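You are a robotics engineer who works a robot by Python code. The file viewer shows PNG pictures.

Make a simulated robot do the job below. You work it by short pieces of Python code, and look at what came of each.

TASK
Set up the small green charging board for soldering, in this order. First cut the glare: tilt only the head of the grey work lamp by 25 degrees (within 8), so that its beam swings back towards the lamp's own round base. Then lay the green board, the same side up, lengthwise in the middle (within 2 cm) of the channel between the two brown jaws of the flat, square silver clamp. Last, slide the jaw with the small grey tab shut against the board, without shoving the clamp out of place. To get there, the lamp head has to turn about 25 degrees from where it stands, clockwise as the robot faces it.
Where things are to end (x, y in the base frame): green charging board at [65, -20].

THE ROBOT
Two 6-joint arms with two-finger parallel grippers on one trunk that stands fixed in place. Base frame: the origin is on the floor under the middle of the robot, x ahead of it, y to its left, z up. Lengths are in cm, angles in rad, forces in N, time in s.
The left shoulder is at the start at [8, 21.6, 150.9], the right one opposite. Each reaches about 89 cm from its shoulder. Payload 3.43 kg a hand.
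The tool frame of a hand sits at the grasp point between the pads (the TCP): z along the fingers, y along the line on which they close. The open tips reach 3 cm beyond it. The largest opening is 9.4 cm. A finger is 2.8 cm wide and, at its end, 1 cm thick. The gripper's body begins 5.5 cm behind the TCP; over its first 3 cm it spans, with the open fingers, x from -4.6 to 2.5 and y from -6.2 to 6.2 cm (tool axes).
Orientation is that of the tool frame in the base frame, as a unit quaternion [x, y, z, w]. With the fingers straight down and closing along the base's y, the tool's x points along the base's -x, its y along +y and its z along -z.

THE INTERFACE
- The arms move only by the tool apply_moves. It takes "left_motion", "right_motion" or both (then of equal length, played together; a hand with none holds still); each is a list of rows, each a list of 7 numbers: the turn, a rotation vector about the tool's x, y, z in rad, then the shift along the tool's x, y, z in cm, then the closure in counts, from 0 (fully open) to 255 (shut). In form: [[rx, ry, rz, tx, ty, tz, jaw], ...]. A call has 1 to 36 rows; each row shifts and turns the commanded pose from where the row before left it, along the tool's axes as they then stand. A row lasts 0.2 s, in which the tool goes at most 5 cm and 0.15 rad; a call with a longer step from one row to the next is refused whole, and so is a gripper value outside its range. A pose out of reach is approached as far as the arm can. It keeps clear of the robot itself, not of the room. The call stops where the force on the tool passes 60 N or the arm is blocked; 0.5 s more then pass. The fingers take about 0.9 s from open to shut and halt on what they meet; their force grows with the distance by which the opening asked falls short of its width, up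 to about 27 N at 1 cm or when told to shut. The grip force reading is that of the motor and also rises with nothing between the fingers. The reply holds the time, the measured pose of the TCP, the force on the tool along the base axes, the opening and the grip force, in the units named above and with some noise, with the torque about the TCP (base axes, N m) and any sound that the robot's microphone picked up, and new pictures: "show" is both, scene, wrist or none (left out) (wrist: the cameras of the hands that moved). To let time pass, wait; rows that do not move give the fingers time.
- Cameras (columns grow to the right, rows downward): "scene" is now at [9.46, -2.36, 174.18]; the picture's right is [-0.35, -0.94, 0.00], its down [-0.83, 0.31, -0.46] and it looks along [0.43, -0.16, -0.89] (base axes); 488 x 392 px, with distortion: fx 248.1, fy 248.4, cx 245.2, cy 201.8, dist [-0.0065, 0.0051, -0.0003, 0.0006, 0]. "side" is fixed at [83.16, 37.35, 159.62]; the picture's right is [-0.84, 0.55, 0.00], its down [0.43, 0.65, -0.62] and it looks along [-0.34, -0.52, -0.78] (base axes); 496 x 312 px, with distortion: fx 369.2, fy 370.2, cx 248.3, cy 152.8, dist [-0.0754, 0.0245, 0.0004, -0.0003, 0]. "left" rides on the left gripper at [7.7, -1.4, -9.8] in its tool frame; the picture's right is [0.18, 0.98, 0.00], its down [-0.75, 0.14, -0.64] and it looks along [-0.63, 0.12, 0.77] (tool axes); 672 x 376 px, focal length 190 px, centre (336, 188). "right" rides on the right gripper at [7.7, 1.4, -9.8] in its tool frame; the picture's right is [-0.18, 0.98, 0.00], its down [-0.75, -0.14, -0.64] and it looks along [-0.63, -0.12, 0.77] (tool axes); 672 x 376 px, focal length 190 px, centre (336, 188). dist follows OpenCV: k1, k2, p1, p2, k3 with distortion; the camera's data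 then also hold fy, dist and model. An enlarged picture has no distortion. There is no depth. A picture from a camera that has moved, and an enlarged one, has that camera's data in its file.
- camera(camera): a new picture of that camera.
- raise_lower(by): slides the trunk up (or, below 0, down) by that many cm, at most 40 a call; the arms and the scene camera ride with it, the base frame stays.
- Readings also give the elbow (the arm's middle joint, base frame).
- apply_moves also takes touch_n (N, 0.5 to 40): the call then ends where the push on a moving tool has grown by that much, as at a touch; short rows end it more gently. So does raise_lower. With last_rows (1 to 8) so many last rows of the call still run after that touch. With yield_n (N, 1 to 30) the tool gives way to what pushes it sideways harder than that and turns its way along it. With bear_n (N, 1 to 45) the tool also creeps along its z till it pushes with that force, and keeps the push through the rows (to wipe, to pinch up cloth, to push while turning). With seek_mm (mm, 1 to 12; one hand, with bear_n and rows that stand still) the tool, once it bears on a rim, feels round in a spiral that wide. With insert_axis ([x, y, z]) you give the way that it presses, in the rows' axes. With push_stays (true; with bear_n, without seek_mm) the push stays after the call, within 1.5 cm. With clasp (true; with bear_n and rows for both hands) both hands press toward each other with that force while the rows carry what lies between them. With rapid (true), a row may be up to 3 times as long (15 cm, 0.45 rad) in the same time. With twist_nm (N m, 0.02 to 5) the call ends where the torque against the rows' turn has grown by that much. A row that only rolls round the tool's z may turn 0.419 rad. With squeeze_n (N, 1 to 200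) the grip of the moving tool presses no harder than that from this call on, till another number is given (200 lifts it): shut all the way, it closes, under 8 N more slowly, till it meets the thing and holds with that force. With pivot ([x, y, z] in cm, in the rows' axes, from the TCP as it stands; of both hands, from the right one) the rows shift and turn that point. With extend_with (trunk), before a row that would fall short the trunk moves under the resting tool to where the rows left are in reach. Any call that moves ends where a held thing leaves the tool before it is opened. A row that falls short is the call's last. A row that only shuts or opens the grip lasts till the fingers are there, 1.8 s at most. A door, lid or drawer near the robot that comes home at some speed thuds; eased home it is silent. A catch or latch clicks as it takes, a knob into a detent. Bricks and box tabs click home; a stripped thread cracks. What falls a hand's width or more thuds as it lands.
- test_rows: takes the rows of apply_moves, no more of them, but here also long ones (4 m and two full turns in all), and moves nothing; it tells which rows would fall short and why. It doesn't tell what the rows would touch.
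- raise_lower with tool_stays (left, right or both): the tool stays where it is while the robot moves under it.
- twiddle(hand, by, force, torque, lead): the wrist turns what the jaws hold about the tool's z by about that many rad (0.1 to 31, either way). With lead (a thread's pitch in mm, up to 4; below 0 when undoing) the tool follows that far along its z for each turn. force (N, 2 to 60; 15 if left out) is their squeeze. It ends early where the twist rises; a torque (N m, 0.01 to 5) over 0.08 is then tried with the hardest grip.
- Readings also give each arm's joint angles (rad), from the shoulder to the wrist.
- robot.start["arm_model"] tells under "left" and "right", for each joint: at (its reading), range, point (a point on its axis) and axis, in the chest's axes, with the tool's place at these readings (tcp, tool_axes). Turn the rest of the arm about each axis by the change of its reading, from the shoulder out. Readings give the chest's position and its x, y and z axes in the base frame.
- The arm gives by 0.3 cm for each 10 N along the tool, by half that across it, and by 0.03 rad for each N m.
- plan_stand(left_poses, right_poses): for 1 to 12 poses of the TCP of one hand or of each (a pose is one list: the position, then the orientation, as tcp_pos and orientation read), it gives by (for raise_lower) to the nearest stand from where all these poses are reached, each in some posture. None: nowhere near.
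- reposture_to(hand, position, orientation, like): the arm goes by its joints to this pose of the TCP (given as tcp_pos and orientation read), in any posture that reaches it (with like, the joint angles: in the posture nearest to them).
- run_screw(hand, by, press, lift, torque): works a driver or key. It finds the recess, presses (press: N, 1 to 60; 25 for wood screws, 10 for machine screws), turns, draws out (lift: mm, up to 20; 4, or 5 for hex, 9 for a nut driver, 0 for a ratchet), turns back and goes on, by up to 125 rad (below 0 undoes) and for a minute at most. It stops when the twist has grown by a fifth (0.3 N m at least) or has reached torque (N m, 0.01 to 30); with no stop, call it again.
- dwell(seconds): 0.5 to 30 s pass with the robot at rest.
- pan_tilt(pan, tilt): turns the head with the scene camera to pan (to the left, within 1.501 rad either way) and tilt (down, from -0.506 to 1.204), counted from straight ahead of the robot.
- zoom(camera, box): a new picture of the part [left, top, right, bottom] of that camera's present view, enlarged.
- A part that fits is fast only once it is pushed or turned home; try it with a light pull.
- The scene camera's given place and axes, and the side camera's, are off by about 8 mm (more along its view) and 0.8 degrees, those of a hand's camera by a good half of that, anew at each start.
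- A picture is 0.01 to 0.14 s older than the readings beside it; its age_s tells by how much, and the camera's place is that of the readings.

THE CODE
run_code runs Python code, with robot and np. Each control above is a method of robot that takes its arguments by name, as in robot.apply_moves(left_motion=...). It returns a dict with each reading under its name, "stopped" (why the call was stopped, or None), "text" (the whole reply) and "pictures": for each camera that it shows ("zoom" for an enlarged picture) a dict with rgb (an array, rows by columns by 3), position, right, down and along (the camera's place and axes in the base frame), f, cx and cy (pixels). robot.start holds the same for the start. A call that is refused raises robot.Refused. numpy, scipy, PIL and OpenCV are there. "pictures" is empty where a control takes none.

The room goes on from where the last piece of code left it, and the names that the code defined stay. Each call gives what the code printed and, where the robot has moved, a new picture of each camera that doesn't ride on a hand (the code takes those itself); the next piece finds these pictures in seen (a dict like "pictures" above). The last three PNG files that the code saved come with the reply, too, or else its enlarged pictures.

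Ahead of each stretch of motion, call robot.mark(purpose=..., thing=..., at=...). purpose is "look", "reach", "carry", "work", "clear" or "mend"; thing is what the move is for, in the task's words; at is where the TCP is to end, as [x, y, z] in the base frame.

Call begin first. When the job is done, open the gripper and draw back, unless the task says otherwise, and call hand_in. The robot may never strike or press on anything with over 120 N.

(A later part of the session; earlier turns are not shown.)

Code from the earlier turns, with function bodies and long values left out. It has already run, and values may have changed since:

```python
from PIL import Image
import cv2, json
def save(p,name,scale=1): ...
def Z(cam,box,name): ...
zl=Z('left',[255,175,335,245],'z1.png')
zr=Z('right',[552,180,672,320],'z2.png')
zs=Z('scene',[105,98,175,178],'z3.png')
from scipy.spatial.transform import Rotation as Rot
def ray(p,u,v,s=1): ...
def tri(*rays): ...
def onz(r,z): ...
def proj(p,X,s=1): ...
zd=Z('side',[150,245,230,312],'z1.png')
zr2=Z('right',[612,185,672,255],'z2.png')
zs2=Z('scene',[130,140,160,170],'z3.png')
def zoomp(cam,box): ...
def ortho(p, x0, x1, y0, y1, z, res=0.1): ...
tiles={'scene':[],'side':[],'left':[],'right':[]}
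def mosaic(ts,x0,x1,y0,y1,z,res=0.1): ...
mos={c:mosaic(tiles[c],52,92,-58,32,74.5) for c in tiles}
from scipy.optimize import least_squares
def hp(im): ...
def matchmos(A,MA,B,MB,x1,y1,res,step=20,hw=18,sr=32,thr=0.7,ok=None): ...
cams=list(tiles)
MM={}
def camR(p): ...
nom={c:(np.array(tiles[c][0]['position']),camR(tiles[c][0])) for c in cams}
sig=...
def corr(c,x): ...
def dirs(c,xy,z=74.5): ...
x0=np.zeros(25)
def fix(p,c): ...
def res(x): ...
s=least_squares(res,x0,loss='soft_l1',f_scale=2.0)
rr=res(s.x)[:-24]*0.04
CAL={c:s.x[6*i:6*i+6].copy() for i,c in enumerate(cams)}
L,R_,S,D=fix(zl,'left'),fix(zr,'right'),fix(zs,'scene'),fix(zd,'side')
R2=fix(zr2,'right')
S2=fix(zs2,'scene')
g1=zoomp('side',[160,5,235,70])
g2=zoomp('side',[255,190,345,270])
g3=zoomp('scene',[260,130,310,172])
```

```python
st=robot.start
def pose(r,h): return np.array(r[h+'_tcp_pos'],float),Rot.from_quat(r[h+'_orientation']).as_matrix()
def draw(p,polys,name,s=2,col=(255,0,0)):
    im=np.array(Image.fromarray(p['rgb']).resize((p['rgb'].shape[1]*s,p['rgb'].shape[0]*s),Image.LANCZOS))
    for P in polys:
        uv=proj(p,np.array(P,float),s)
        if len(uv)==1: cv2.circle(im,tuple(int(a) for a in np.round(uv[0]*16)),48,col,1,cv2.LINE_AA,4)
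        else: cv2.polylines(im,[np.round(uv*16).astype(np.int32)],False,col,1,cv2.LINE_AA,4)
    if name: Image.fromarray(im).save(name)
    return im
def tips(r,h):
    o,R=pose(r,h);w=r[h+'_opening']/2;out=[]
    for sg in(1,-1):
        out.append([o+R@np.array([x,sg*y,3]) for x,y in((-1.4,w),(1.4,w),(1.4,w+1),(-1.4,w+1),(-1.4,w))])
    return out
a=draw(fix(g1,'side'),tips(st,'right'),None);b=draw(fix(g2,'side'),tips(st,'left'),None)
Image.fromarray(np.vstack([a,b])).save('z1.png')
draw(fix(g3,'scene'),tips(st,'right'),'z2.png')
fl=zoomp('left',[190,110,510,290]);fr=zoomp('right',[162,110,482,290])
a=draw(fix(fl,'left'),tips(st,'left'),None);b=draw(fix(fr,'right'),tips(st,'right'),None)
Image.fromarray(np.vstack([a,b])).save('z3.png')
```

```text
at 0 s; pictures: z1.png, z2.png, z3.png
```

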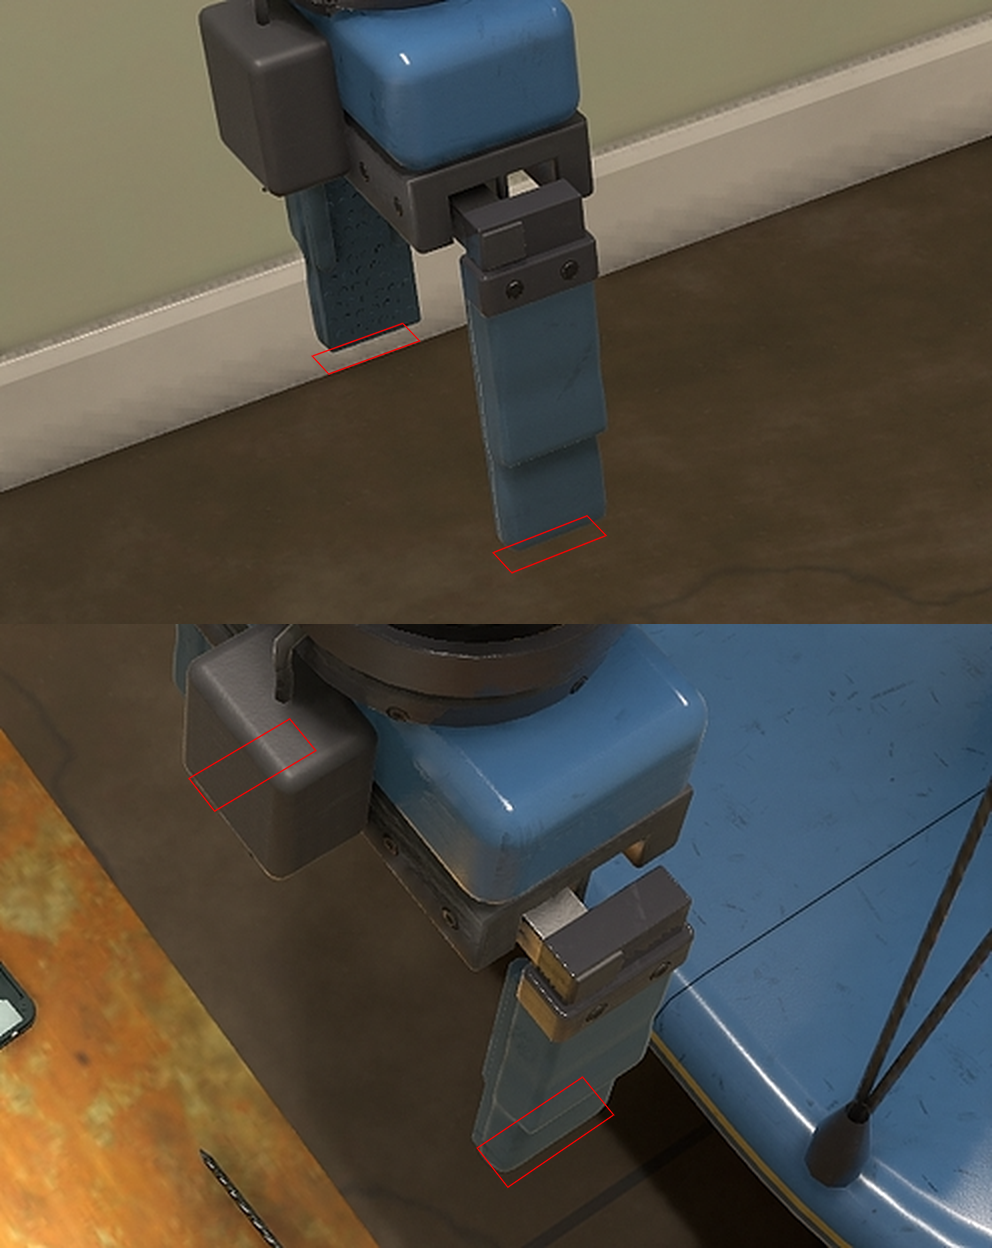

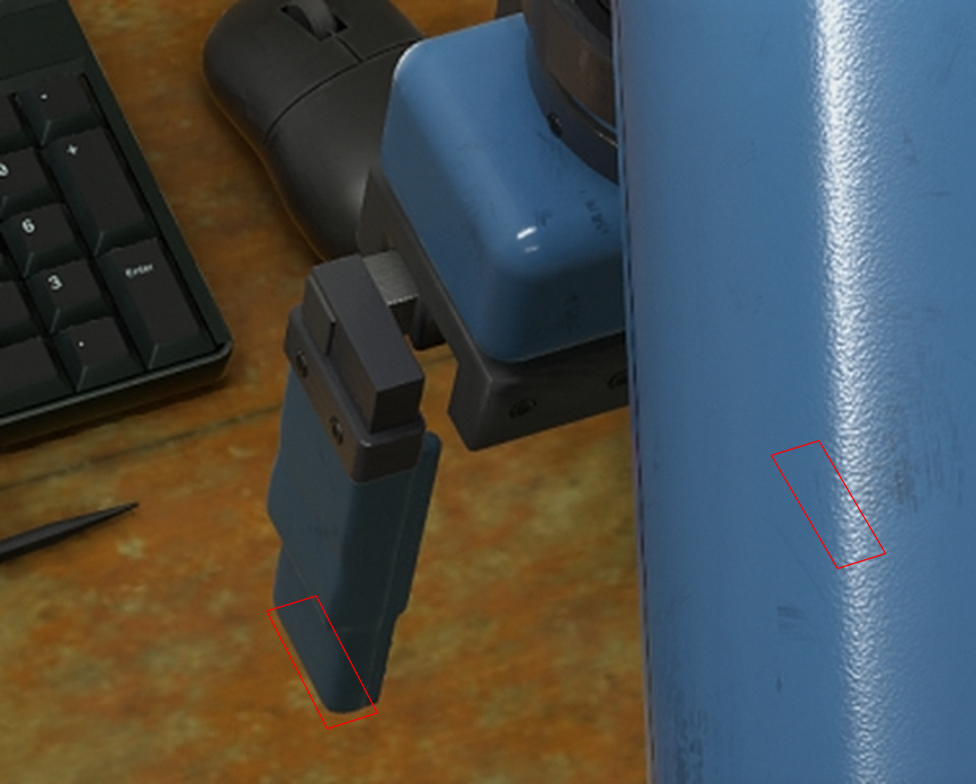

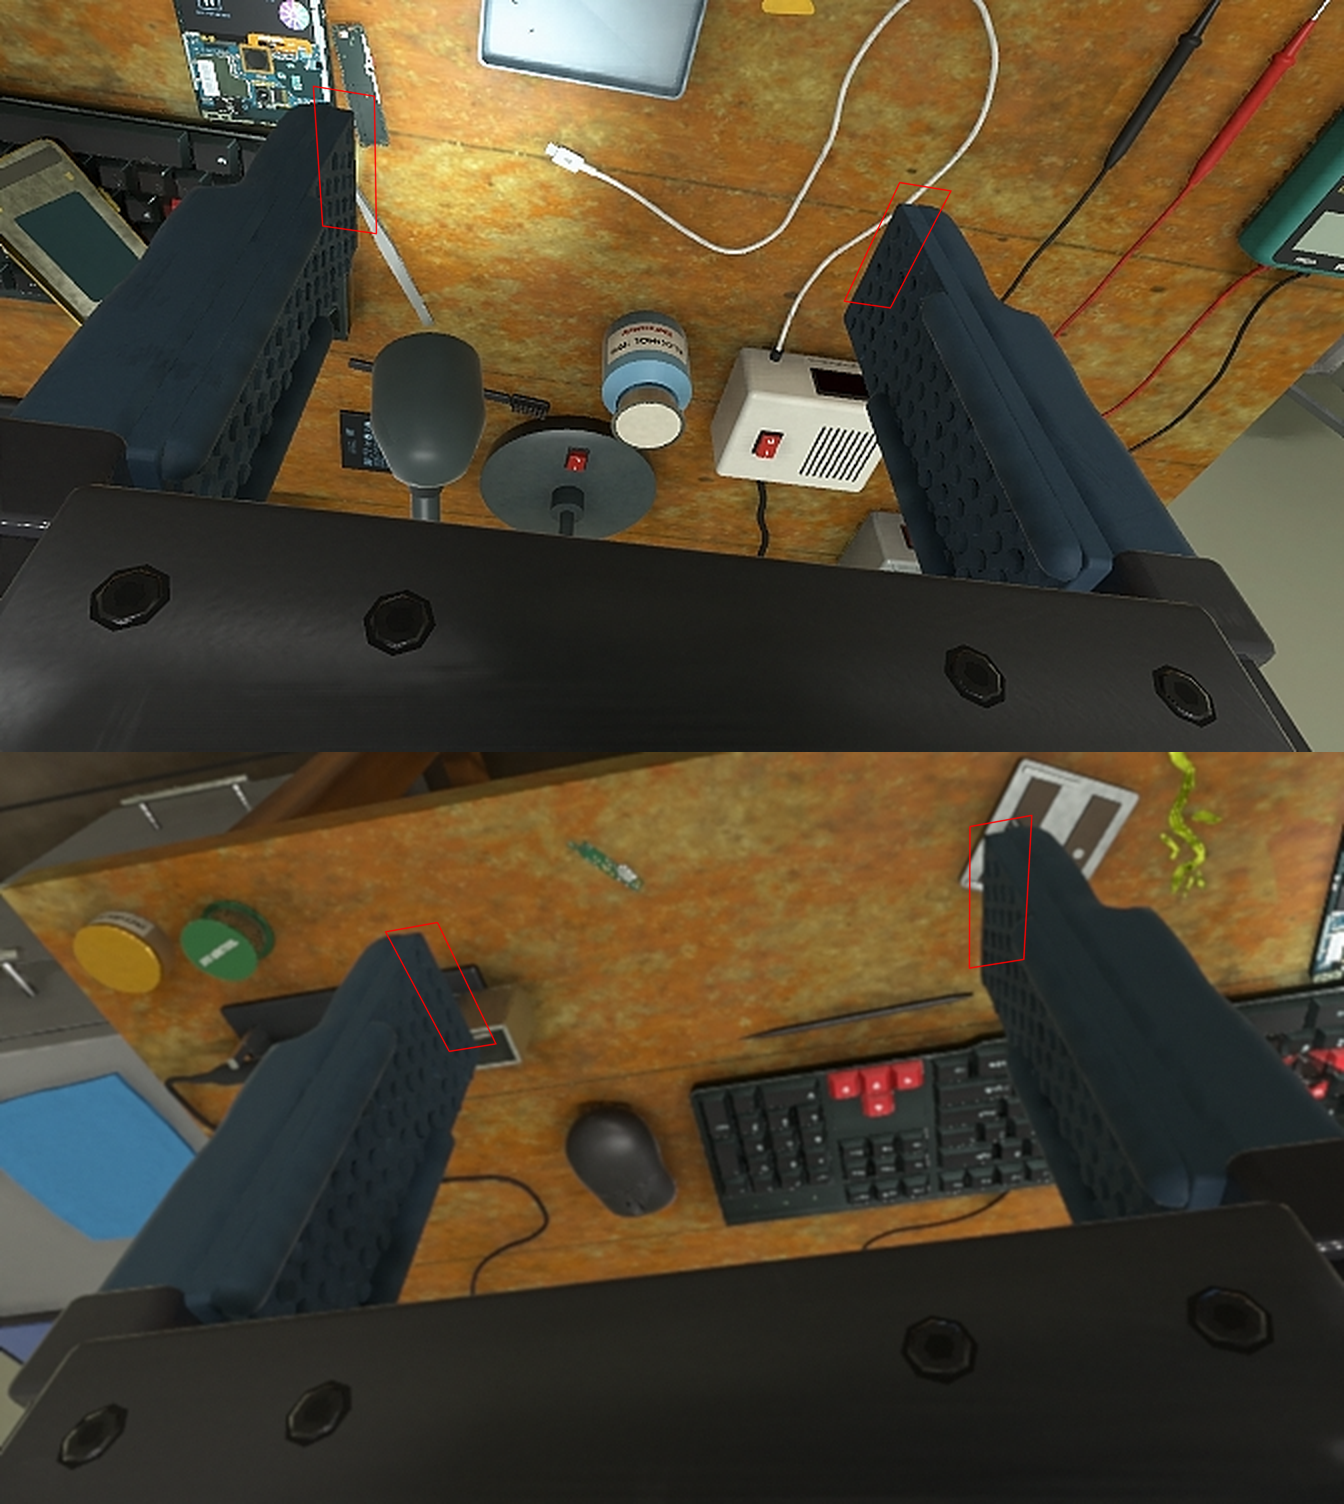

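```python
# params g: xs,y1,y2,zs, ca,cb,cc, hw,ty,tz
def gp(g,k):
    t,sx,sy=k
    if t=='b1':return np.array([sx*g[0],sy*g[1],g[3]])
    if t=='b2':return np.array([sx*g[0],sy*g[2],g[3]])
    if t=='c':return np.array([sx*g[4],sy*g[5],g[6]])
    if t=='t':return np.array([sx*g[7],sy*g[8],g[9]])
anch=[('left',fl,'left',('b2',1,-1),129,597,2),('left',fl,'left',('b1',1,-1),399,621,2),('left',fl,'left',('b1',1,1),975,676,2),('left',fl,'left',('b2',1,1),1184,695,2),
('right',fr,'right',('b2',1,-1),92,683,2),('right',fr,'right',('b1',1,-1),318,661,2),('right',fr,'right',('b1',1,1),939,597,2),('right',fr,'right',('b2',1,1),1230,567,2),
('scene',zs2,'left',('b2',1,-1),204,703,6),('scene',zs2,'left',('b1',1,-1),46,747,6),('scene',g3,'right',('b2',1,1),523,407,4),('scene',g3,'right',('b1',1,1),620,381,4),
('side',g1,'right',('b2',-1,1),398,207,4),('side',g1,'right',('b1',-1,1),364,171,4),('side',g2,'left',('b2',-1,1),450,294,4),('side',g2,'left',('b1',-1,1),391,220,4),
('side',g1,'right',('c',-1,1),515,289,4),('side',g1,'right',('c',1,1),569,270,4),('side',g2,'left',('c',-1,1),596,388,4),('side',g2,'left',('c',1,1),659,346,4),
('scene',g3,'right',('c',-1,1),301,363,4),('scene',g3,'right',('c',1,1),337,430,4),('scene',zs2,'left',('c',-1,-1),421,507,6),('scene',zs2,'left',('c',1,-1),443,607,6),
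('left',fl,'left',('t',-1,-1),355,252,4),('left',fl,'left',('t',-1,1),846,317,4),('left',fl,'left',('t',1,-1),352,110,4),('left',fl,'left',('t',1,1),903,204,4),
('right',fr,'right',('t',-1,-1),476,308,4),('right',fr,'right',('t',-1,1),983,231,4),('right',fr,'right',('t',1,-1),420,181,4),('right',fr,'right',('t',1,1),986,86,4),
('side',g1,'right',('t',-1,-1),333,351,4),('side',g1,'right',('t',1,-1),420,320,4)]
def fixx(p,x):
    q=dict(p);R=camR(p)
    q['position']=np.array(p['position'])+R@x[:3];R=R@Rot.from_rotvec(x[3:6]).as_matrix()
    q['right'],q['down'],q['along']=R.T
    return q
res0=res
def resA(x):
    g=x[25:];r=[]
    for c,p,h,k,u,v,sd in anch:
        i=cams.index(c);o,R=pose(st,h)
        r.append((proj(fixx(p,x[6*i:6*i+6]),o+R@gp(g,k),2)[0]-[u,v])/sd)
    r.append([(g[7]-1.35)/.1,(g[8]-4.7)/.04,(g[9]-2.98)/.04])
    return np.concatenate(r)
x1=np.r_[s.x,2,1.9,3.4,-6.5,.8,6.2,-4.7,1.35,4.7,3]
s2=least_squares(lambda x:np.r_[res0(x[:25]),resA(x)],x1,loss='soft_l1',f_scale=2.0)
print(s2.x[24],s2.x[25:]);print(resA(s2.x))
for i,c in enumerate(cams): print(c,s2.x[6*i:6*i+3],np.degrees(s2.x[6*i+3:6*i+6]))
CAL={c:s2.x[6*i:6*i+6].copy() for i,c in enumerate(cams)};ZT=s2.x[24]
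L,R_,S,D=fix(zl,'left'),fix(zr,'right'),fix(zs,'scene'),fix(zd,'side')
R2=fix(zr2,'right');S2=fix(zs2,'scene')
print('switch',tri(ray(L,1018,487,2),ray(R_,648,193,2),ray(S,432,507,2)))
print('stem',tri(ray(L,993,620,2),ray(R_,632,263,2),ray(S,407,420,2)))
print('neck end',tri(ray(L,630,570,2),ray(R2,1085,508,2),ray(S2,458,285,2),ray(D,470,320,2)))
print('bend1',tri(ray(R_,1215,490,2),ray(S,440,345,2),ray(D,135,495,2)))
print('bend2',tri(ray(R_,1105,665,2),ray(S,220,105,2)))
for h,p in(('left',fl),('right',fr)):
    o,R=pose(st,h);print(R.T@(p['position']-o),R.T@camR(p))
```

```text
74.82956934745712 [ 2.463  2.157  3.931 -6.377  0.752  6.314 -4.77   1.385  4.781  2.963]
[-0.476  0.643 -0.249  0.855  0.368 -0.581  0.594 -0.623  0.398  0.504
  0.047 -0.21  -0.247 -0.464 -0.527 -0.564 -0.658 -1.114 -0.817 -0.993
 -0.364  0.523 -0.031 -0.339 -0.177  0.052 -0.156  0.389  0.166 -0.487
 -0.009 -0.429  0.101  0.749  0.338  0.573  0.33  -0.491  0.489 -0.449
 -0.194  0.339 -0.385  0.369 -0.652 -0.179 -0.757 -0.441  0.005 -0.467
 -0.876  0.977 -0.247  0.666 -0.989 -0.152  1.378 -0.616 -0.36  -0.616
  0.102  0.341 -0.27  -0.433 -0.701 -0.     0.103 -0.32   0.352  2.025
 -0.429]
scene [ 0.736  0.423 -0.425] [-0.503  0.047 -0.181]
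side [ 0.252  0.137 -0.147] [0.139 0.201 0.147]
left [-0.199 -0.457  0.381] [0.084 0.104 0.123]
right [ 0.421 -0.315  0.644] [-0.169  0.471  0.224]
switch (array([100.114,  21.519,  77.26 ]), [0.02, 0.1, 0.08])
stem (array([104.538,  21.477,  78.833]), [0.07, 0.06, 0.12])
neck end (array([79.635, 13.126, 97.167]), [0.13, 0.1, 0.04, 0.12])
bend1 (array([ 86.06 ,  14.055, 100.704]), [0.14, 0.05, 0.13])
bend2 (array([101.35 ,  20.558, 101.404]), [0.15, 0.15])
[ 7.7   -1.42  -9.862] [[ 0.183 -0.752 -0.634]
 [ 0.983  0.139  0.119]
 [-0.002 -0.645  0.764]]
[ 7.5   1.28 -9.85] [[-0.183 -0.753 -0.631]
 [ 0.983 -0.14  -0.119]
 [ 0.002 -0.643  0.766]]
at 0 s; pictures: none, as the robot has not moved
```

```python
sil=[(L,[(640,156),(570,170),(520,196),(502,218),(493,260),(490,330),(488,385),(505,440),(530,500),(555,532),(590,550),(630,555),(680,549),(720,528),(745,495),(768,435),(785,385),(780,300),(773,230),(762,208),(730,180),(690,163)]),
(D,[(650,115),(600,124),(560,152),(535,195),(531,230),(570,315),(600,340),(640,347),(690,335),(722,305),(738,260),(737,200),(720,160),(690,128)]),
(S2,[(358,400),(385,365),(420,341),(460,333),(510,345),(570,370),(600,385),(650,445),(700,500),(718,535),(715,580),(690,630),(640,670),(580,692),(540,690)]),
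(R2,[(893,295),(905,275),(960,235),(1040,188),(1110,153),(1180,130),(1220,127),(1280,156),(1340,186),(950,335),(1020,380),(1090,420),(1150,445),(1250,472),(1340,494)])]
from scipy.spatial import ConvexHull
fr_=np.array([0,0.04,0.12,0.25,0.5,0.75,1.0])
def headpts(q):
    T=q[:3];n=np.array([q[3],q[4],-1.]);n/=np.linalg.norm(n)
    e1=np.cross(n,[0,1,0]);e1/=np.linalg.norm(e1);e2=np.cross(n,e1)
    a=np.linspace(0,2*np.pi,49)
    return [T+n*f*q[5]+r*(np.outer(np.cos(a),e1)+np.outer(np.sin(a),e2)) for f,r in zip(fr_,q[6:])],n
def hres(q,sil):
    P=np.vstack(headpts(q)[0]);r=[]
    for p,pts in sil:
        H=ConvexHull(proj(p,P,2));d=(np.array(pts)@H.equations[:,:2].T+H.equations[:,2]).max(1)
        r.append(d*((q[:3]-p['position'])@p['along'])/p['f']/2)
    r.append(0.01*(q[6:]-q0[6:]))
    return np.concatenate(r)
q0=np.array([76.5,12.5,99,-.1,0,6,.4,1,1.5,1.9,2.2,2.3,2.3])
hq=least_squares(hres,q0,args=(sil,));print(hq.x,np.abs(hq.fun).max())
rings,n0=headpts(hq.x);print(n0, onz((hq.x[:3],n0),ZT))
H=np.array([79.635,13.126,97.167])
a=draw(L,rings+[[H]],None);b=draw(R2,rings+[[H]],None);Image.fromarray(np.vstack([a,b])).save('z1.png')
draw(D,rings+[[H]],'z2.png');draw(S2,rings+[[H]],'z3.png')
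```

```text
[76.062 13.474 98.947 -0.053 -0.185  4.574 -1.172  1.     1.503  1.736
  2.029  1.992  1.966] 0.08267718516201115
[-0.052 -0.182 -0.982] [74.777  9.012 74.83 ]
at 0 s; pictures: z1.png, z2.png, z3.png
```

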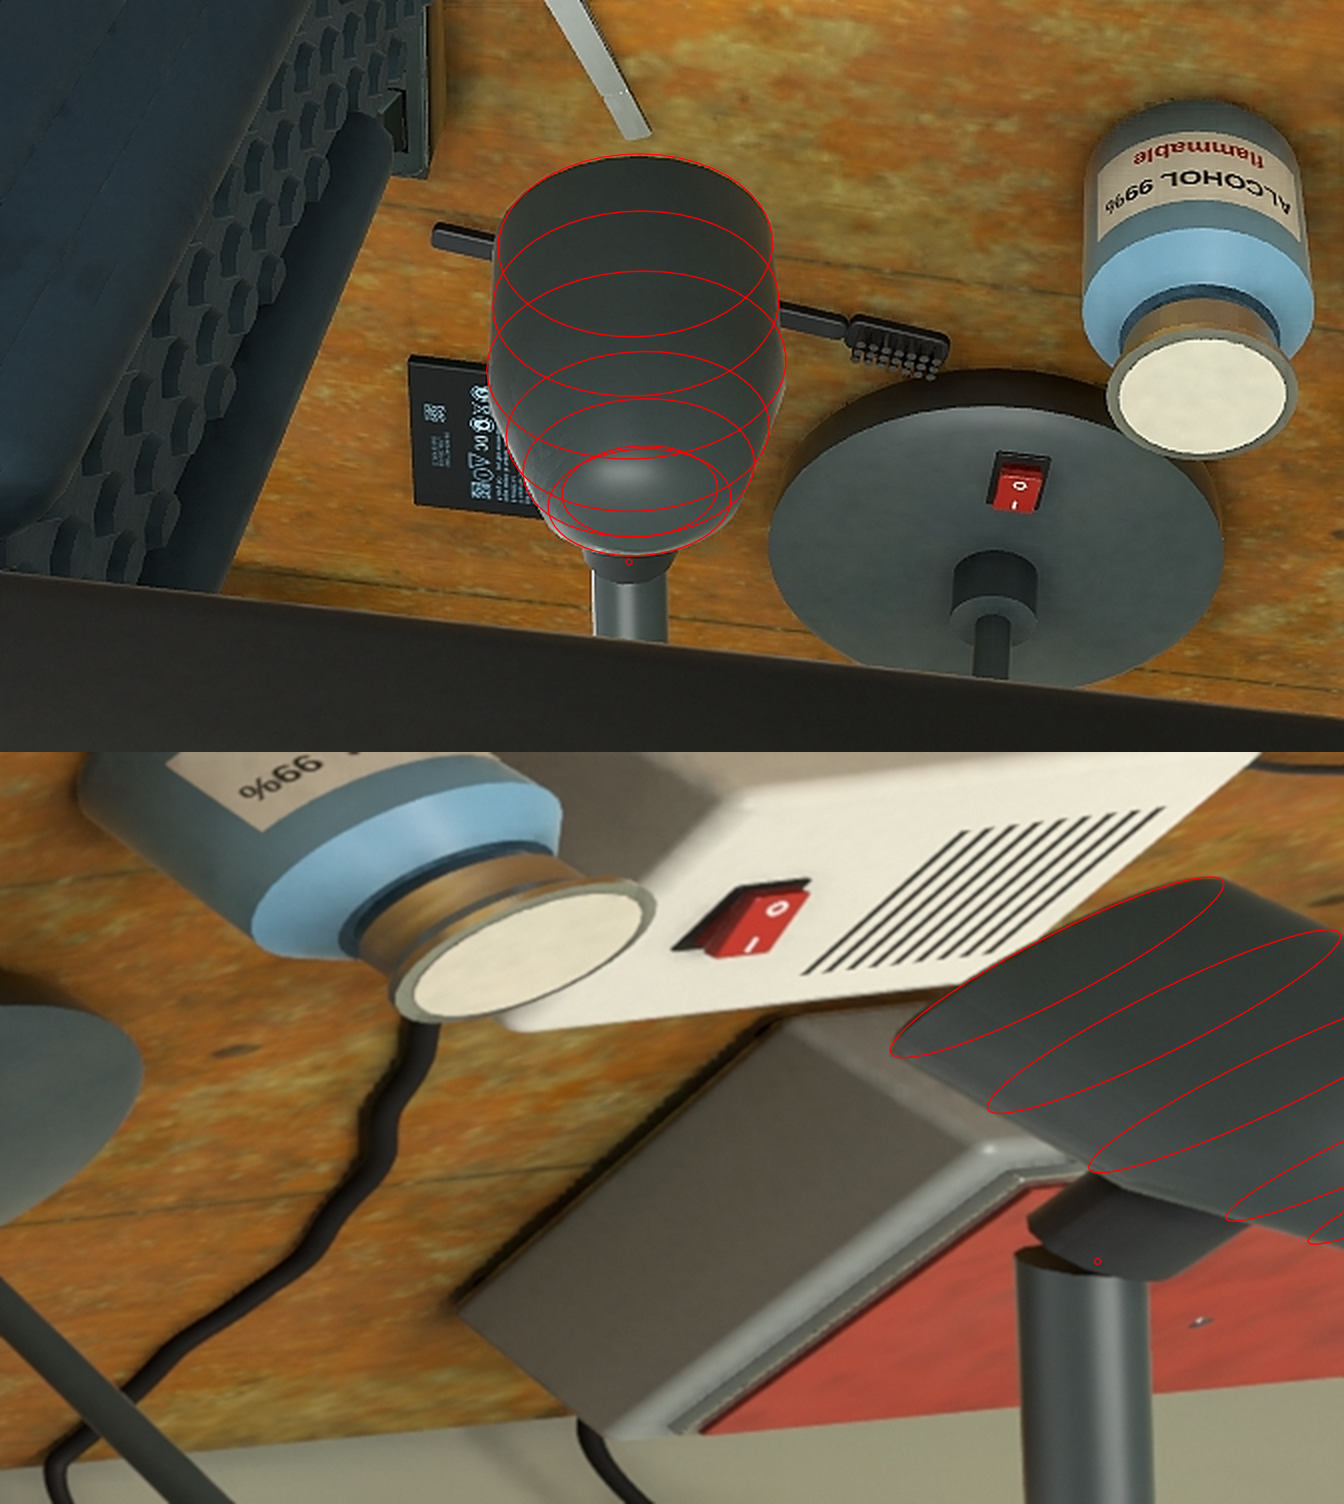

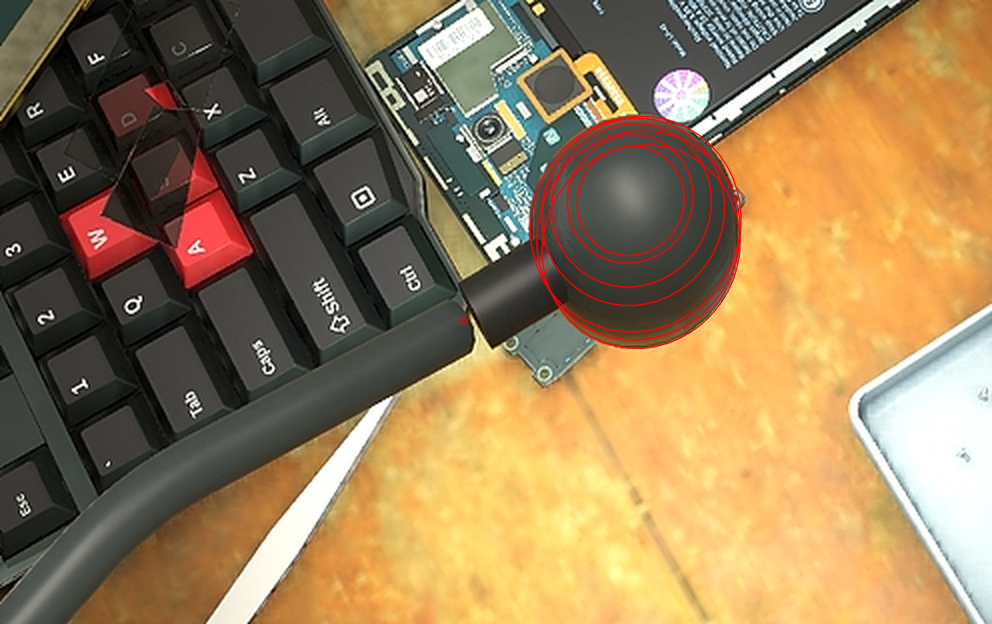

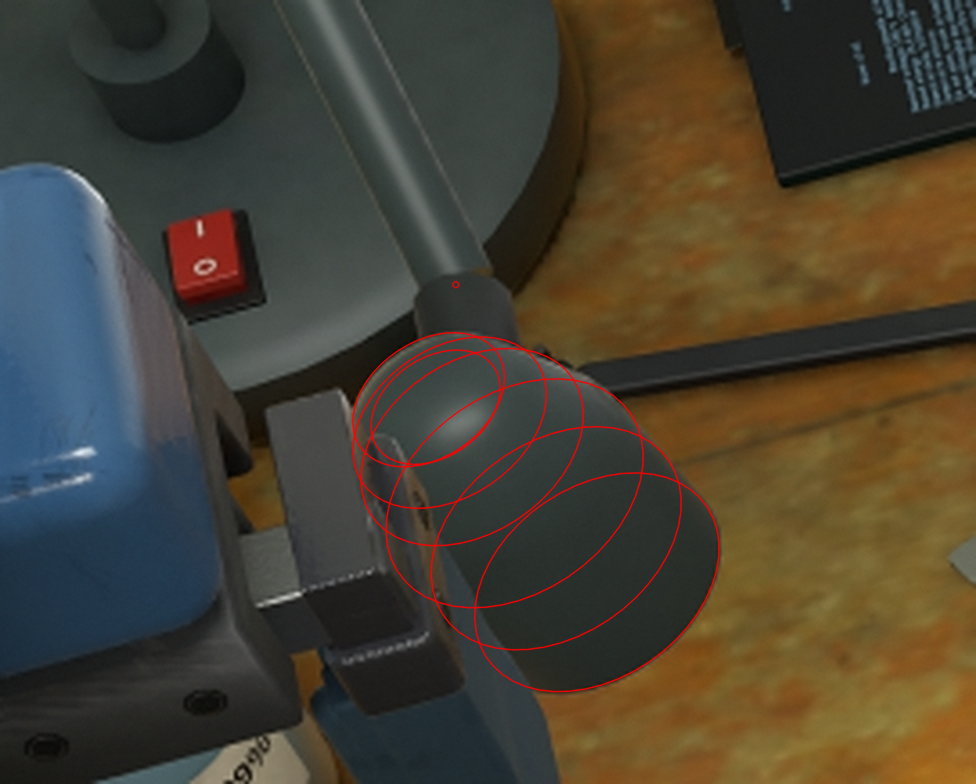

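```python
full={'scene':(488,392),'side':(496,312),'left':(672,376),'right':(672,376)}
def look(cam,X,half=None,mag=6):
    p=robot.camera(camera=cam)['pictures'][cam]
    q=fix(p,cam);d=(np.array(X,float)-q['position'])@camR(q);xn=d[:2]/d[2]
    if 'dist' in p:
        k=p['dist'];r2=xn@xn;xn=xn*(1+k[0]*r2+k[1]*r2*r2)
    u,v=xn[0]*p['f']+p['cx'],xn[1]*p.get('fy',p['f'])+p['cy']
    W,Hh=full[cam];w,h=W/mag,Hh/mag
    l=min(max(0,u-w/2),W-w);t=min(max(0,v-h/2),Hh-h)
    raw=zoomp(cam,[l,t,l+w,t+h]);z=fix(raw,cam);z['raw']=raw
    return z
cD=look('side',[65,-20,75.5],mag=8);cS=look('scene',[65,-20,75.5],mag=14);cL=look('left',[65,-20,75.5],mag=5)
bD=look('side',[63,-44,75],mag=12);bS=look('scene',[63,-44,75],mag=20);bR=look('right',[63,-44,75],mag=12)
def stack(ps,name,s=2):
    ims=[np.array(Image.fromarray(p['rgb']).resize((p['rgb'].shape[1]*s,p['rgb'].shape[0]*s),Image.LANCZOS)) if isinstance(p,dict) else p for p in ps]
    W=max(i.shape[1] for i in ims)
    Image.fromarray(np.vstack([np.pad(i,((0,0),(0,W-i.shape[1]),(0,0))) for i in ims])).save(name)
stack([cD,cS],'z1.png');stack([cL],'z2.png');stack([bD,bR],'z3.png')
```

```text
at 0 s; pictures: z1.png, z2.png, z3.png
```

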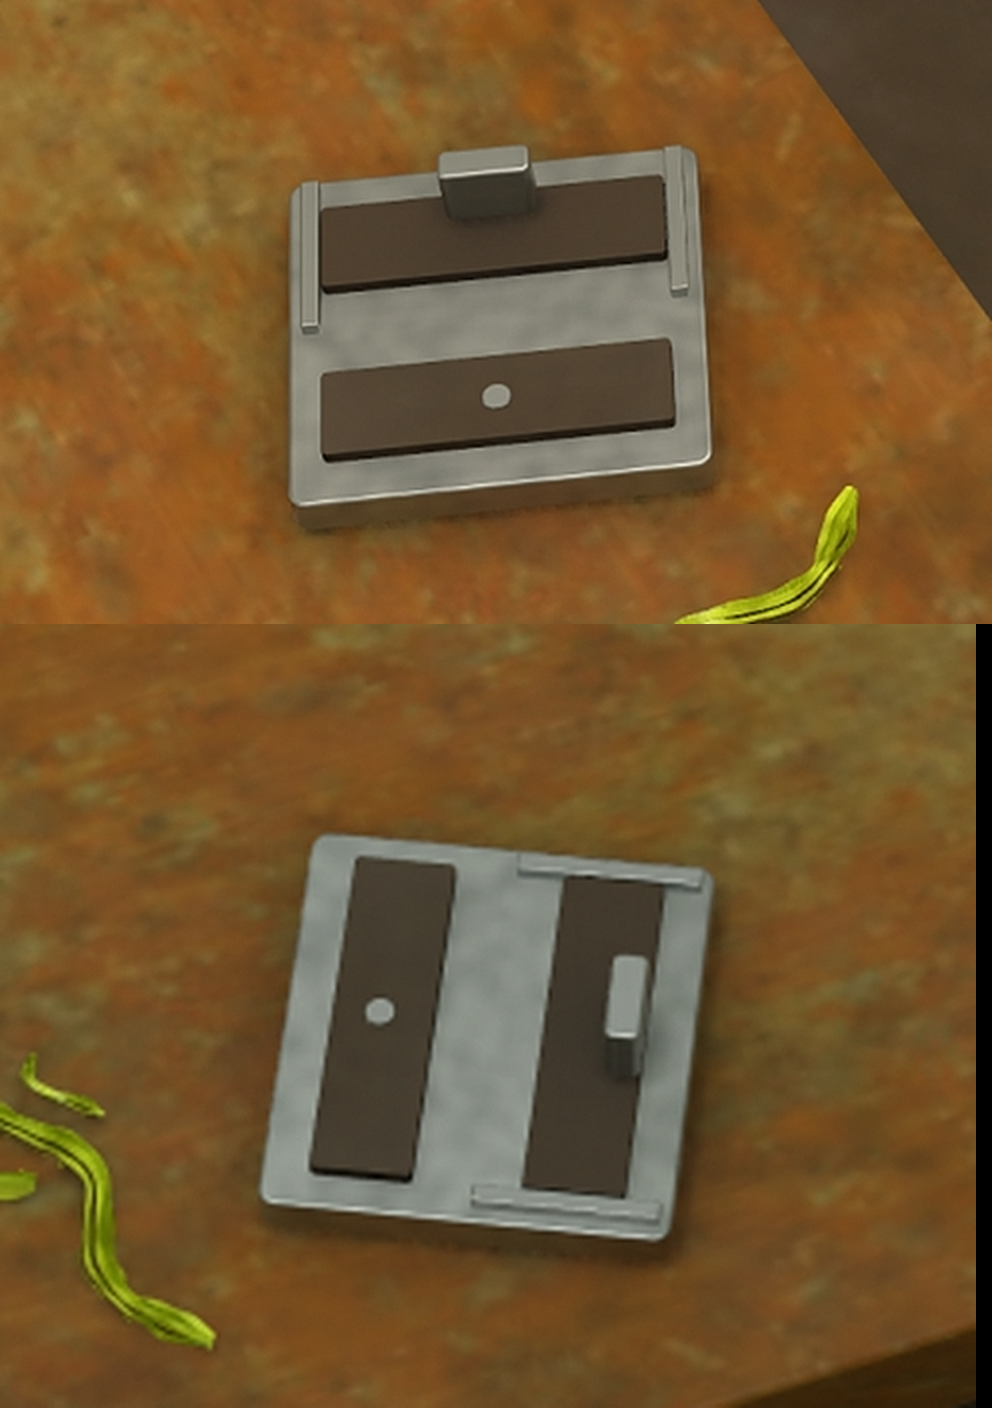

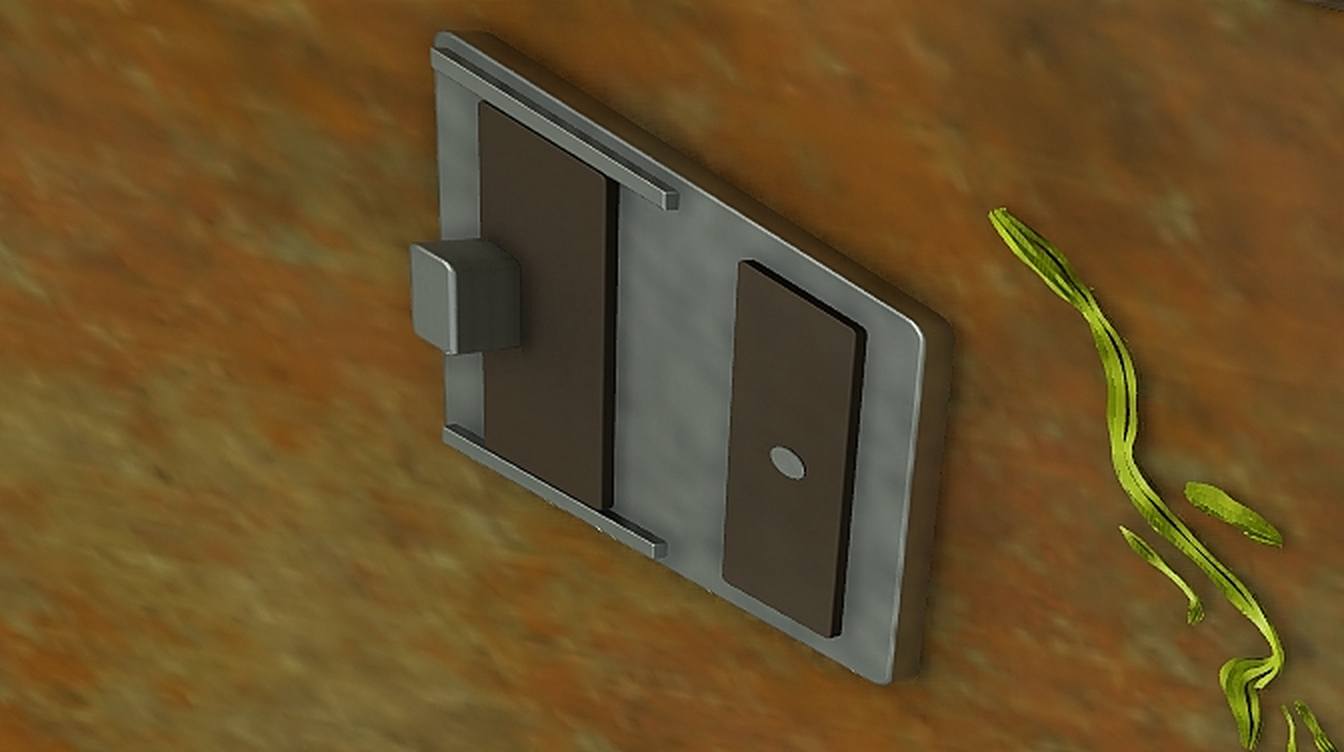

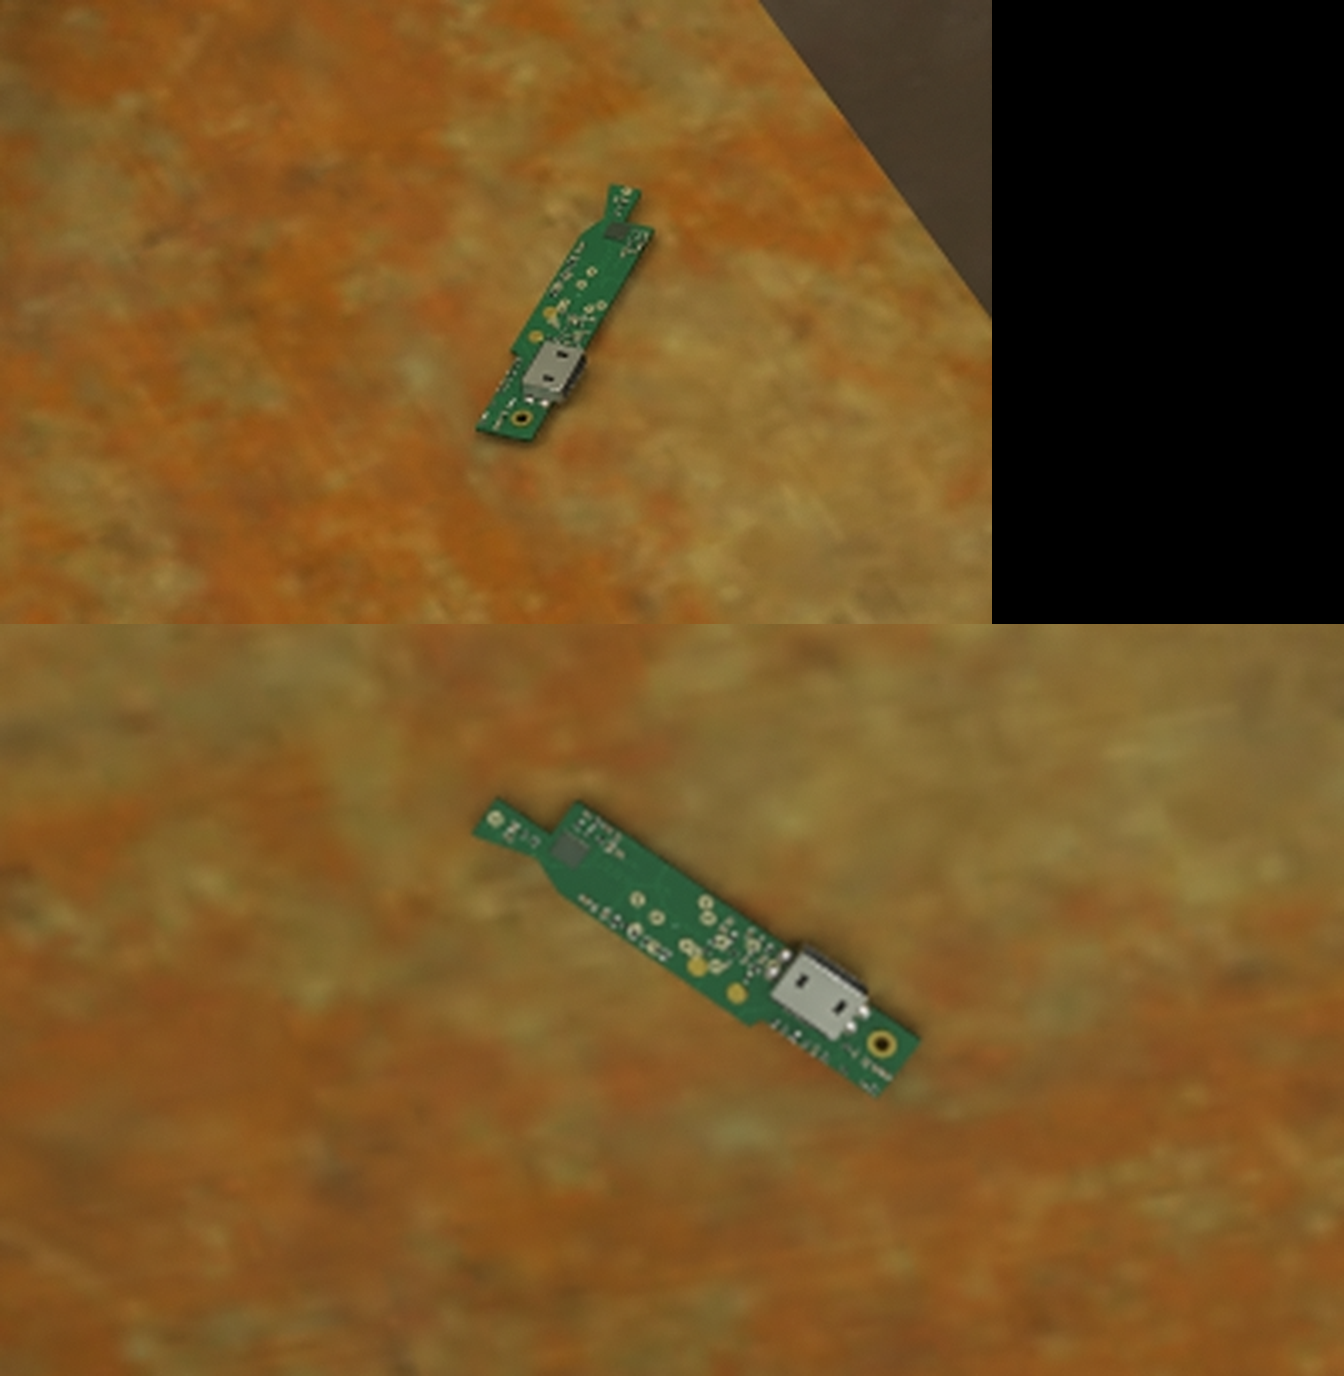

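```python
cp={'dot':((496,396),(380,1011),(787,463)),
'fix_in_far':((321,373),(457,865),(722,580)),'fix_in_near':((671,338),(413,1174),(739,259)),
'fix_out_far':((322,456),(356,856),(833,638)),'fix_out_near':((676,419),(309,1165),(857,329)),
'mov_in_far':((321,287),(564,877),(602,511)),'mov_in_near':((667,253),(523,1187),(607,177)),
'mov_out_far':((320,208),(665,886),None),'mov_out_near':((663,175),(626,1196),(478,100)),
'tab_in_far':((440,173),(612,954),(451,355)),'tab_in_near':((530,164),(604,1034),(453,264)),
'tab_out_far':((438,153),(648,957),(413,330)),'tab_out_near':((528,145),(640,1038),(410,243)),
'rail_far_end':((310,326),(519,862),(655,548)),'rail_near_end':((680,288),(472,1192),(666,201)),
'plate_fix_far':((289,506),(314,832),(889,690)),'plate_fix_near':((713,460),(259,1199),(922,325))}
CP={}
for k,(a,b,c) in cp.items():
    rs=[ray(cD,*a,2),ray(cS,b[0],b[1]-624,2)]+([ray(cL,*c,2)] if c else [])
    CP[k],e=tri(*rs);print(k,CP[k],e)
u=(CP['fix_in_far']+CP['fix_out_far']+CP['mov_in_far']-CP['fix_in_near']-CP['fix_out_near']-CP['mov_in_near']);u[2]=0;u/=np.linalg.norm(u);cu=u;cv=np.array([-u[1],u[0],0])
C0=(CP['fix_in_far']+CP['fix_in_near']+CP['mov_in_far']+CP['mov_in_near'])/4
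print(C0,np.degrees(np.arctan2(u[1],u[0])))
for k in CP: print(k,np.array([(CP[k]-C0)@cu,(CP[k]-C0)@cv,CP[k][2]-ZT]))
bp={'hole':((521,418),(882,1044)),'y1':((536,337),(737,993)),'y2':((549,313),(697,967)),'tailhole':((627,191),(495,819)),
'A':((477,429),(878,1098)),'B':((532,438),(920,1039)),'C':((655,227),(578,801)),'t1':((641,189),(497,798)),'t2':((610,184),(472,831)),'E':((582,235),(560,892)),'F':((511,352),(749,1026)),'G':((520,355),(760,1021)),'u1':((562,354),(802,981)),'u2':((548,378),(840,1007)),'uA':((583,347),(803,953)),'uB':((558,390),(868,1000))}
BP={}
for k,(a,b) in bp.items():
    BP[k],e=tri(ray(bD,*a,2),ray(bR,b[0],b[1]-624,2));print(k,BP[k],e)
u=BP['B']-BP['C'];u[2]=0;u/=np.linalg.norm(u);bu=u;bv=np.array([-u[1],u[0],0]);print(np.degrees(np.arctan2(u[1],u[0])))
B0=(BP['A']+BP['B']+BP['t1']+BP['t2'])/4;print(B0)
for k in BP: print(k,np.array([(BP[k]-B0)@bu,(BP[k]-B0)@bv,BP[k][2]-ZT]))
```

```text
dot [ 65.929 -18.289  75.935] [0.01, 0.01, 0.02]
fix_in_far [ 68.217 -20.421  75.858] [0.02, 0.01, 0.02]
fix_in_near [ 62.84  -17.783  75.848] [0.04, 0.02, 0.02]
fix_out_far [ 68.954 -18.891  75.819] [0.01, 0.02, 0.02]
fix_out_near [ 63.564 -16.242  75.861] [0.03, 0.02, 0.01]
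mov_in_far [ 67.399 -22.04   75.845] [0.01, 0.02, 0.02]
mov_in_near [ 62.024 -19.411  75.829] [0.02, 0.01, 0.03]
mov_out_far [ 66.658 -23.57   75.829] [0.01, 0.01]
mov_out_near [ 61.289 -20.929  75.849] [0.03, 0.02, 0.04]
tab_in_far [ 64.87  -22.009  77.301] [0.03, 0.02, 0.01]
tab_in_near [ 63.487 -21.358  77.244] [0.04, 0.01, 0.04]
tab_out_far [ 64.662 -22.554  77.162] [0.01, 0.01, 0.02]
tab_out_near [ 63.295 -21.894  77.145] [0.04, 0.02, 0.04]
rail_far_end [ 67.917 -21.427  75.821] [0.02, 0.01, 0.02]
rail_near_end [ 62.198 -18.594  75.861] [0.01, 0.01, 0.01]
plate_fix_far [ 69.827 -18.439  75.568] [0.01, 0.01, 0.01]
plate_fix_near [ 63.369 -15.309  75.608] [0.02, 0.03, 0.02]
[ 65.12  -19.914  75.845] -26.125244894701293
dot [0.011 1.815 1.105]
fix_in_far [3.004 0.908 1.029]
fix_in_near [-2.986  0.909  1.019]
fix_out_far [2.992 2.606 0.99 ]
fix_out_near [-3.014  2.611  1.031]
mov_in_far [ 2.983 -0.906  1.015]
mov_in_near [-3.001 -0.911  1.   ]
mov_out_far [ 2.991 -2.605  1.   ]
mov_out_near [-2.993 -2.599  1.02 ]
tab_in_far [ 0.698 -1.991  2.471]
tab_in_near [-0.83  -2.016  2.415]
tab_out_far [ 0.751 -2.572  2.332]
tab_out_near [-0.767 -2.582  2.316]
rail_far_end [ 3.177 -0.127  0.992]
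rail_near_end [-3.204 -0.102  1.031]
plate_fix_far [3.576 3.396 0.739]
plate_fix_near [-3.6    3.363  0.779]
hole [ 63.636 -42.177  75.027] [0.01, 0.01]
y1 [ 62.86  -43.422  75.006] [0.02, 0.02]
y2 [ 62.531 -43.73   74.999] [0.02, 0.02]
tailhole [ 60.721 -45.177  75.028] [0.02, 0.02]
A [ 64.196 -42.362  74.988] [0.03, 0.03]
B [ 63.661 -41.801  75.002] [0.02, 0.02]
C [ 60.694 -44.354  75.036] [0.02, 0.02]
t1 [ 60.54  -45.106  75.017] [0.01, 0.01]
t2 [ 60.832 -45.456  74.972] [0.0, 0.0]
E [ 61.557 -44.806  74.983] [0.02, 0.02]
F [ 63.238 -43.413  74.95 ] [0.02, 0.02]
G [ 63.178 -43.274  74.99 ] [0.04, 0.04]
u1 [ 62.756 -42.722  75.242] [0.01, 0.01]
u2 [ 63.088 -42.435  75.236] [0.01, 0.01]
uA [ 62.473 -42.637  75.279] [0.0, 0.0]
uB [ 63.068 -42.152  75.246] [0.01, 0.01]
40.7124686265335
[ 62.307 -43.681  74.995]
hole [1.988 0.274 0.197]
y1 [ 0.588 -0.164  0.176]
y2 [ 0.138 -0.183  0.17 ]
tailhole [-2.178 -0.099  0.198]
A [ 2.292 -0.232  0.159]
B [2.253 0.542 0.173]
C [-1.662  0.542  0.206]
t1 [-2.269  0.073  0.187]
t2 [-2.276 -0.383  0.142]
E [-1.303 -0.363  0.153]
F [ 0.88  -0.403  0.121]
G [ 0.925 -0.259  0.16 ]
u1 [0.966 0.435 0.413]
u2 [1.405 0.435 0.407]
uA [0.807 0.683 0.45 ]
uB [1.574 0.663 0.417]
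at 0 s; pictures: none, as the robot has not moved
```

```python
def plane(p,a,b,s=2):
    o,d1=ray(p,*a,s);_,d2=ray(p,*b,s);n=np.cross(d1,d2);return o,n/np.linalg.norm(n)
pls=[plane(D,(459,282),(538,239)),plane(D,(492,347),(567,303)),plane(R2,(1032,462),(1090,420)),plane(R2,(1165,525),(1250,472))]
N=np.array([n for o,n in pls]);c=np.linalg.svd(N)[2][-1];c*=np.sign(c[0]);print('collar dir',c, c@n0)
print(tri(ray(D,475,314,2),ray(R2,1098,494,2)))
def smooth(t): return t*t*(3-2*t)
def rows_from(p0,R0,poses,jaws):
    rows=[];p,R=p0,R0
    if np.isscalar(jaws): jaws=[jaws]*len(poses)
    for (q,Q),j in zip(poses,jaws):
        rows.append([*Rot.from_matrix(R.T@Q).as_rotvec(),*(R.T@(q-p)),float(j)]);p,R=q,Q
    return [[float(a) for a in r] for r in rows]
def bez(pts,t):
    pts=[np.array(p,float) for p in pts]
    while len(pts)>1: pts=[a*(1-t)+b*t for a,b in zip(pts,pts[1:])]
    return pts[0]
def path(pts,R0,R1,n,r0=0,r1=1):
    rv=Rot.from_matrix(R1@R0.T).as_rotvec();out=[]
    for i in range(1,n+1):
        t=i/n;tr=np.clip((t-r0)/(r1-r0),0,1)
        out.append((bez(pts,smooth(t)),Rot.from_rotvec(rv*smooth(tr)).as_matrix()@R0))
    return out
def chk(rows):
    a=np.array(rows);print('rows',len(a),'max turn %.3f max shift %.2f'%(np.linalg.norm(a[:,:3],axis=1).max(),np.linalg.norm(a[:,3:6],axis=1).max()))
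def rep(r,h):
    print('t',r['t'],'stop',r['stopped'],*[f"{k}={r[h+'_'+k]}" for k in('tcp_pos','orientation','contact_force','moment','opening','grasp_force','joint angles')],r['chest position'])
lat=np.cross([1,0,0],n0);lat/=np.linalg.norm(lat);print('lat',lat)
fw=np.cross(n0,lat);print(fw)
tilt=np.radians(33)
gz=n0*np.cos(tilt)+fw*np.sin(tilt);RG=np.stack([np.cross(lat,gz),lat,gz],1)
HC=hq.x[:3]+n0*3.2
PG=HC-gz*1.2
print(HC,PG,RG)
p0,R0=pose(st,'left')
Hj=np.array([79.6,13.1,97.15])
def about(p,R,ax,ang,piv):
    M=Rot.from_rotvec(np.array(ax,float)/np.linalg.norm(ax)*np.radians(ang)).as_matrix();return piv+M@(p-piv),M@R
def pq(p,R): return [*map(float,p),*map(float,Rot.from_matrix(R).as_quat())]
print(robot.plan_stand(left_poses=[pq(PG,RG),pq(*about(PG,RG,[1,0,0],27,Hj)),pq(*about(PG,RG,[0,-1,0],27,Hj))])['text'])
def Rdown(yaw): return Rot.from_euler('z',yaw,degrees=True).as_matrix()@np.diag([-1.,1,-1])
print(robot.plan_stand(right_poses=[pq([62,-44,77.6],Rdown(40.7)),pq([65,-20,78.5],Rdown(-26.1))])['text'])
```

```text
collar dir [ 0.999 -0.037 -0.001] -0.04497203614634581
(array([79.392, 13.087, 97.053]), [0.01, 0.01])
lat [ 0.     0.983 -0.182]
[ 0.999 -0.01  -0.051]
[75.894 12.893 95.805] [75.294 13.082 96.827] [[-0.866  0.     0.5  ]
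 [-0.091  0.983 -0.158]
 [-0.492 -0.182 -0.852]]
by: -30.0
by: -30.0
at 0 s; pictures: scene, side
```

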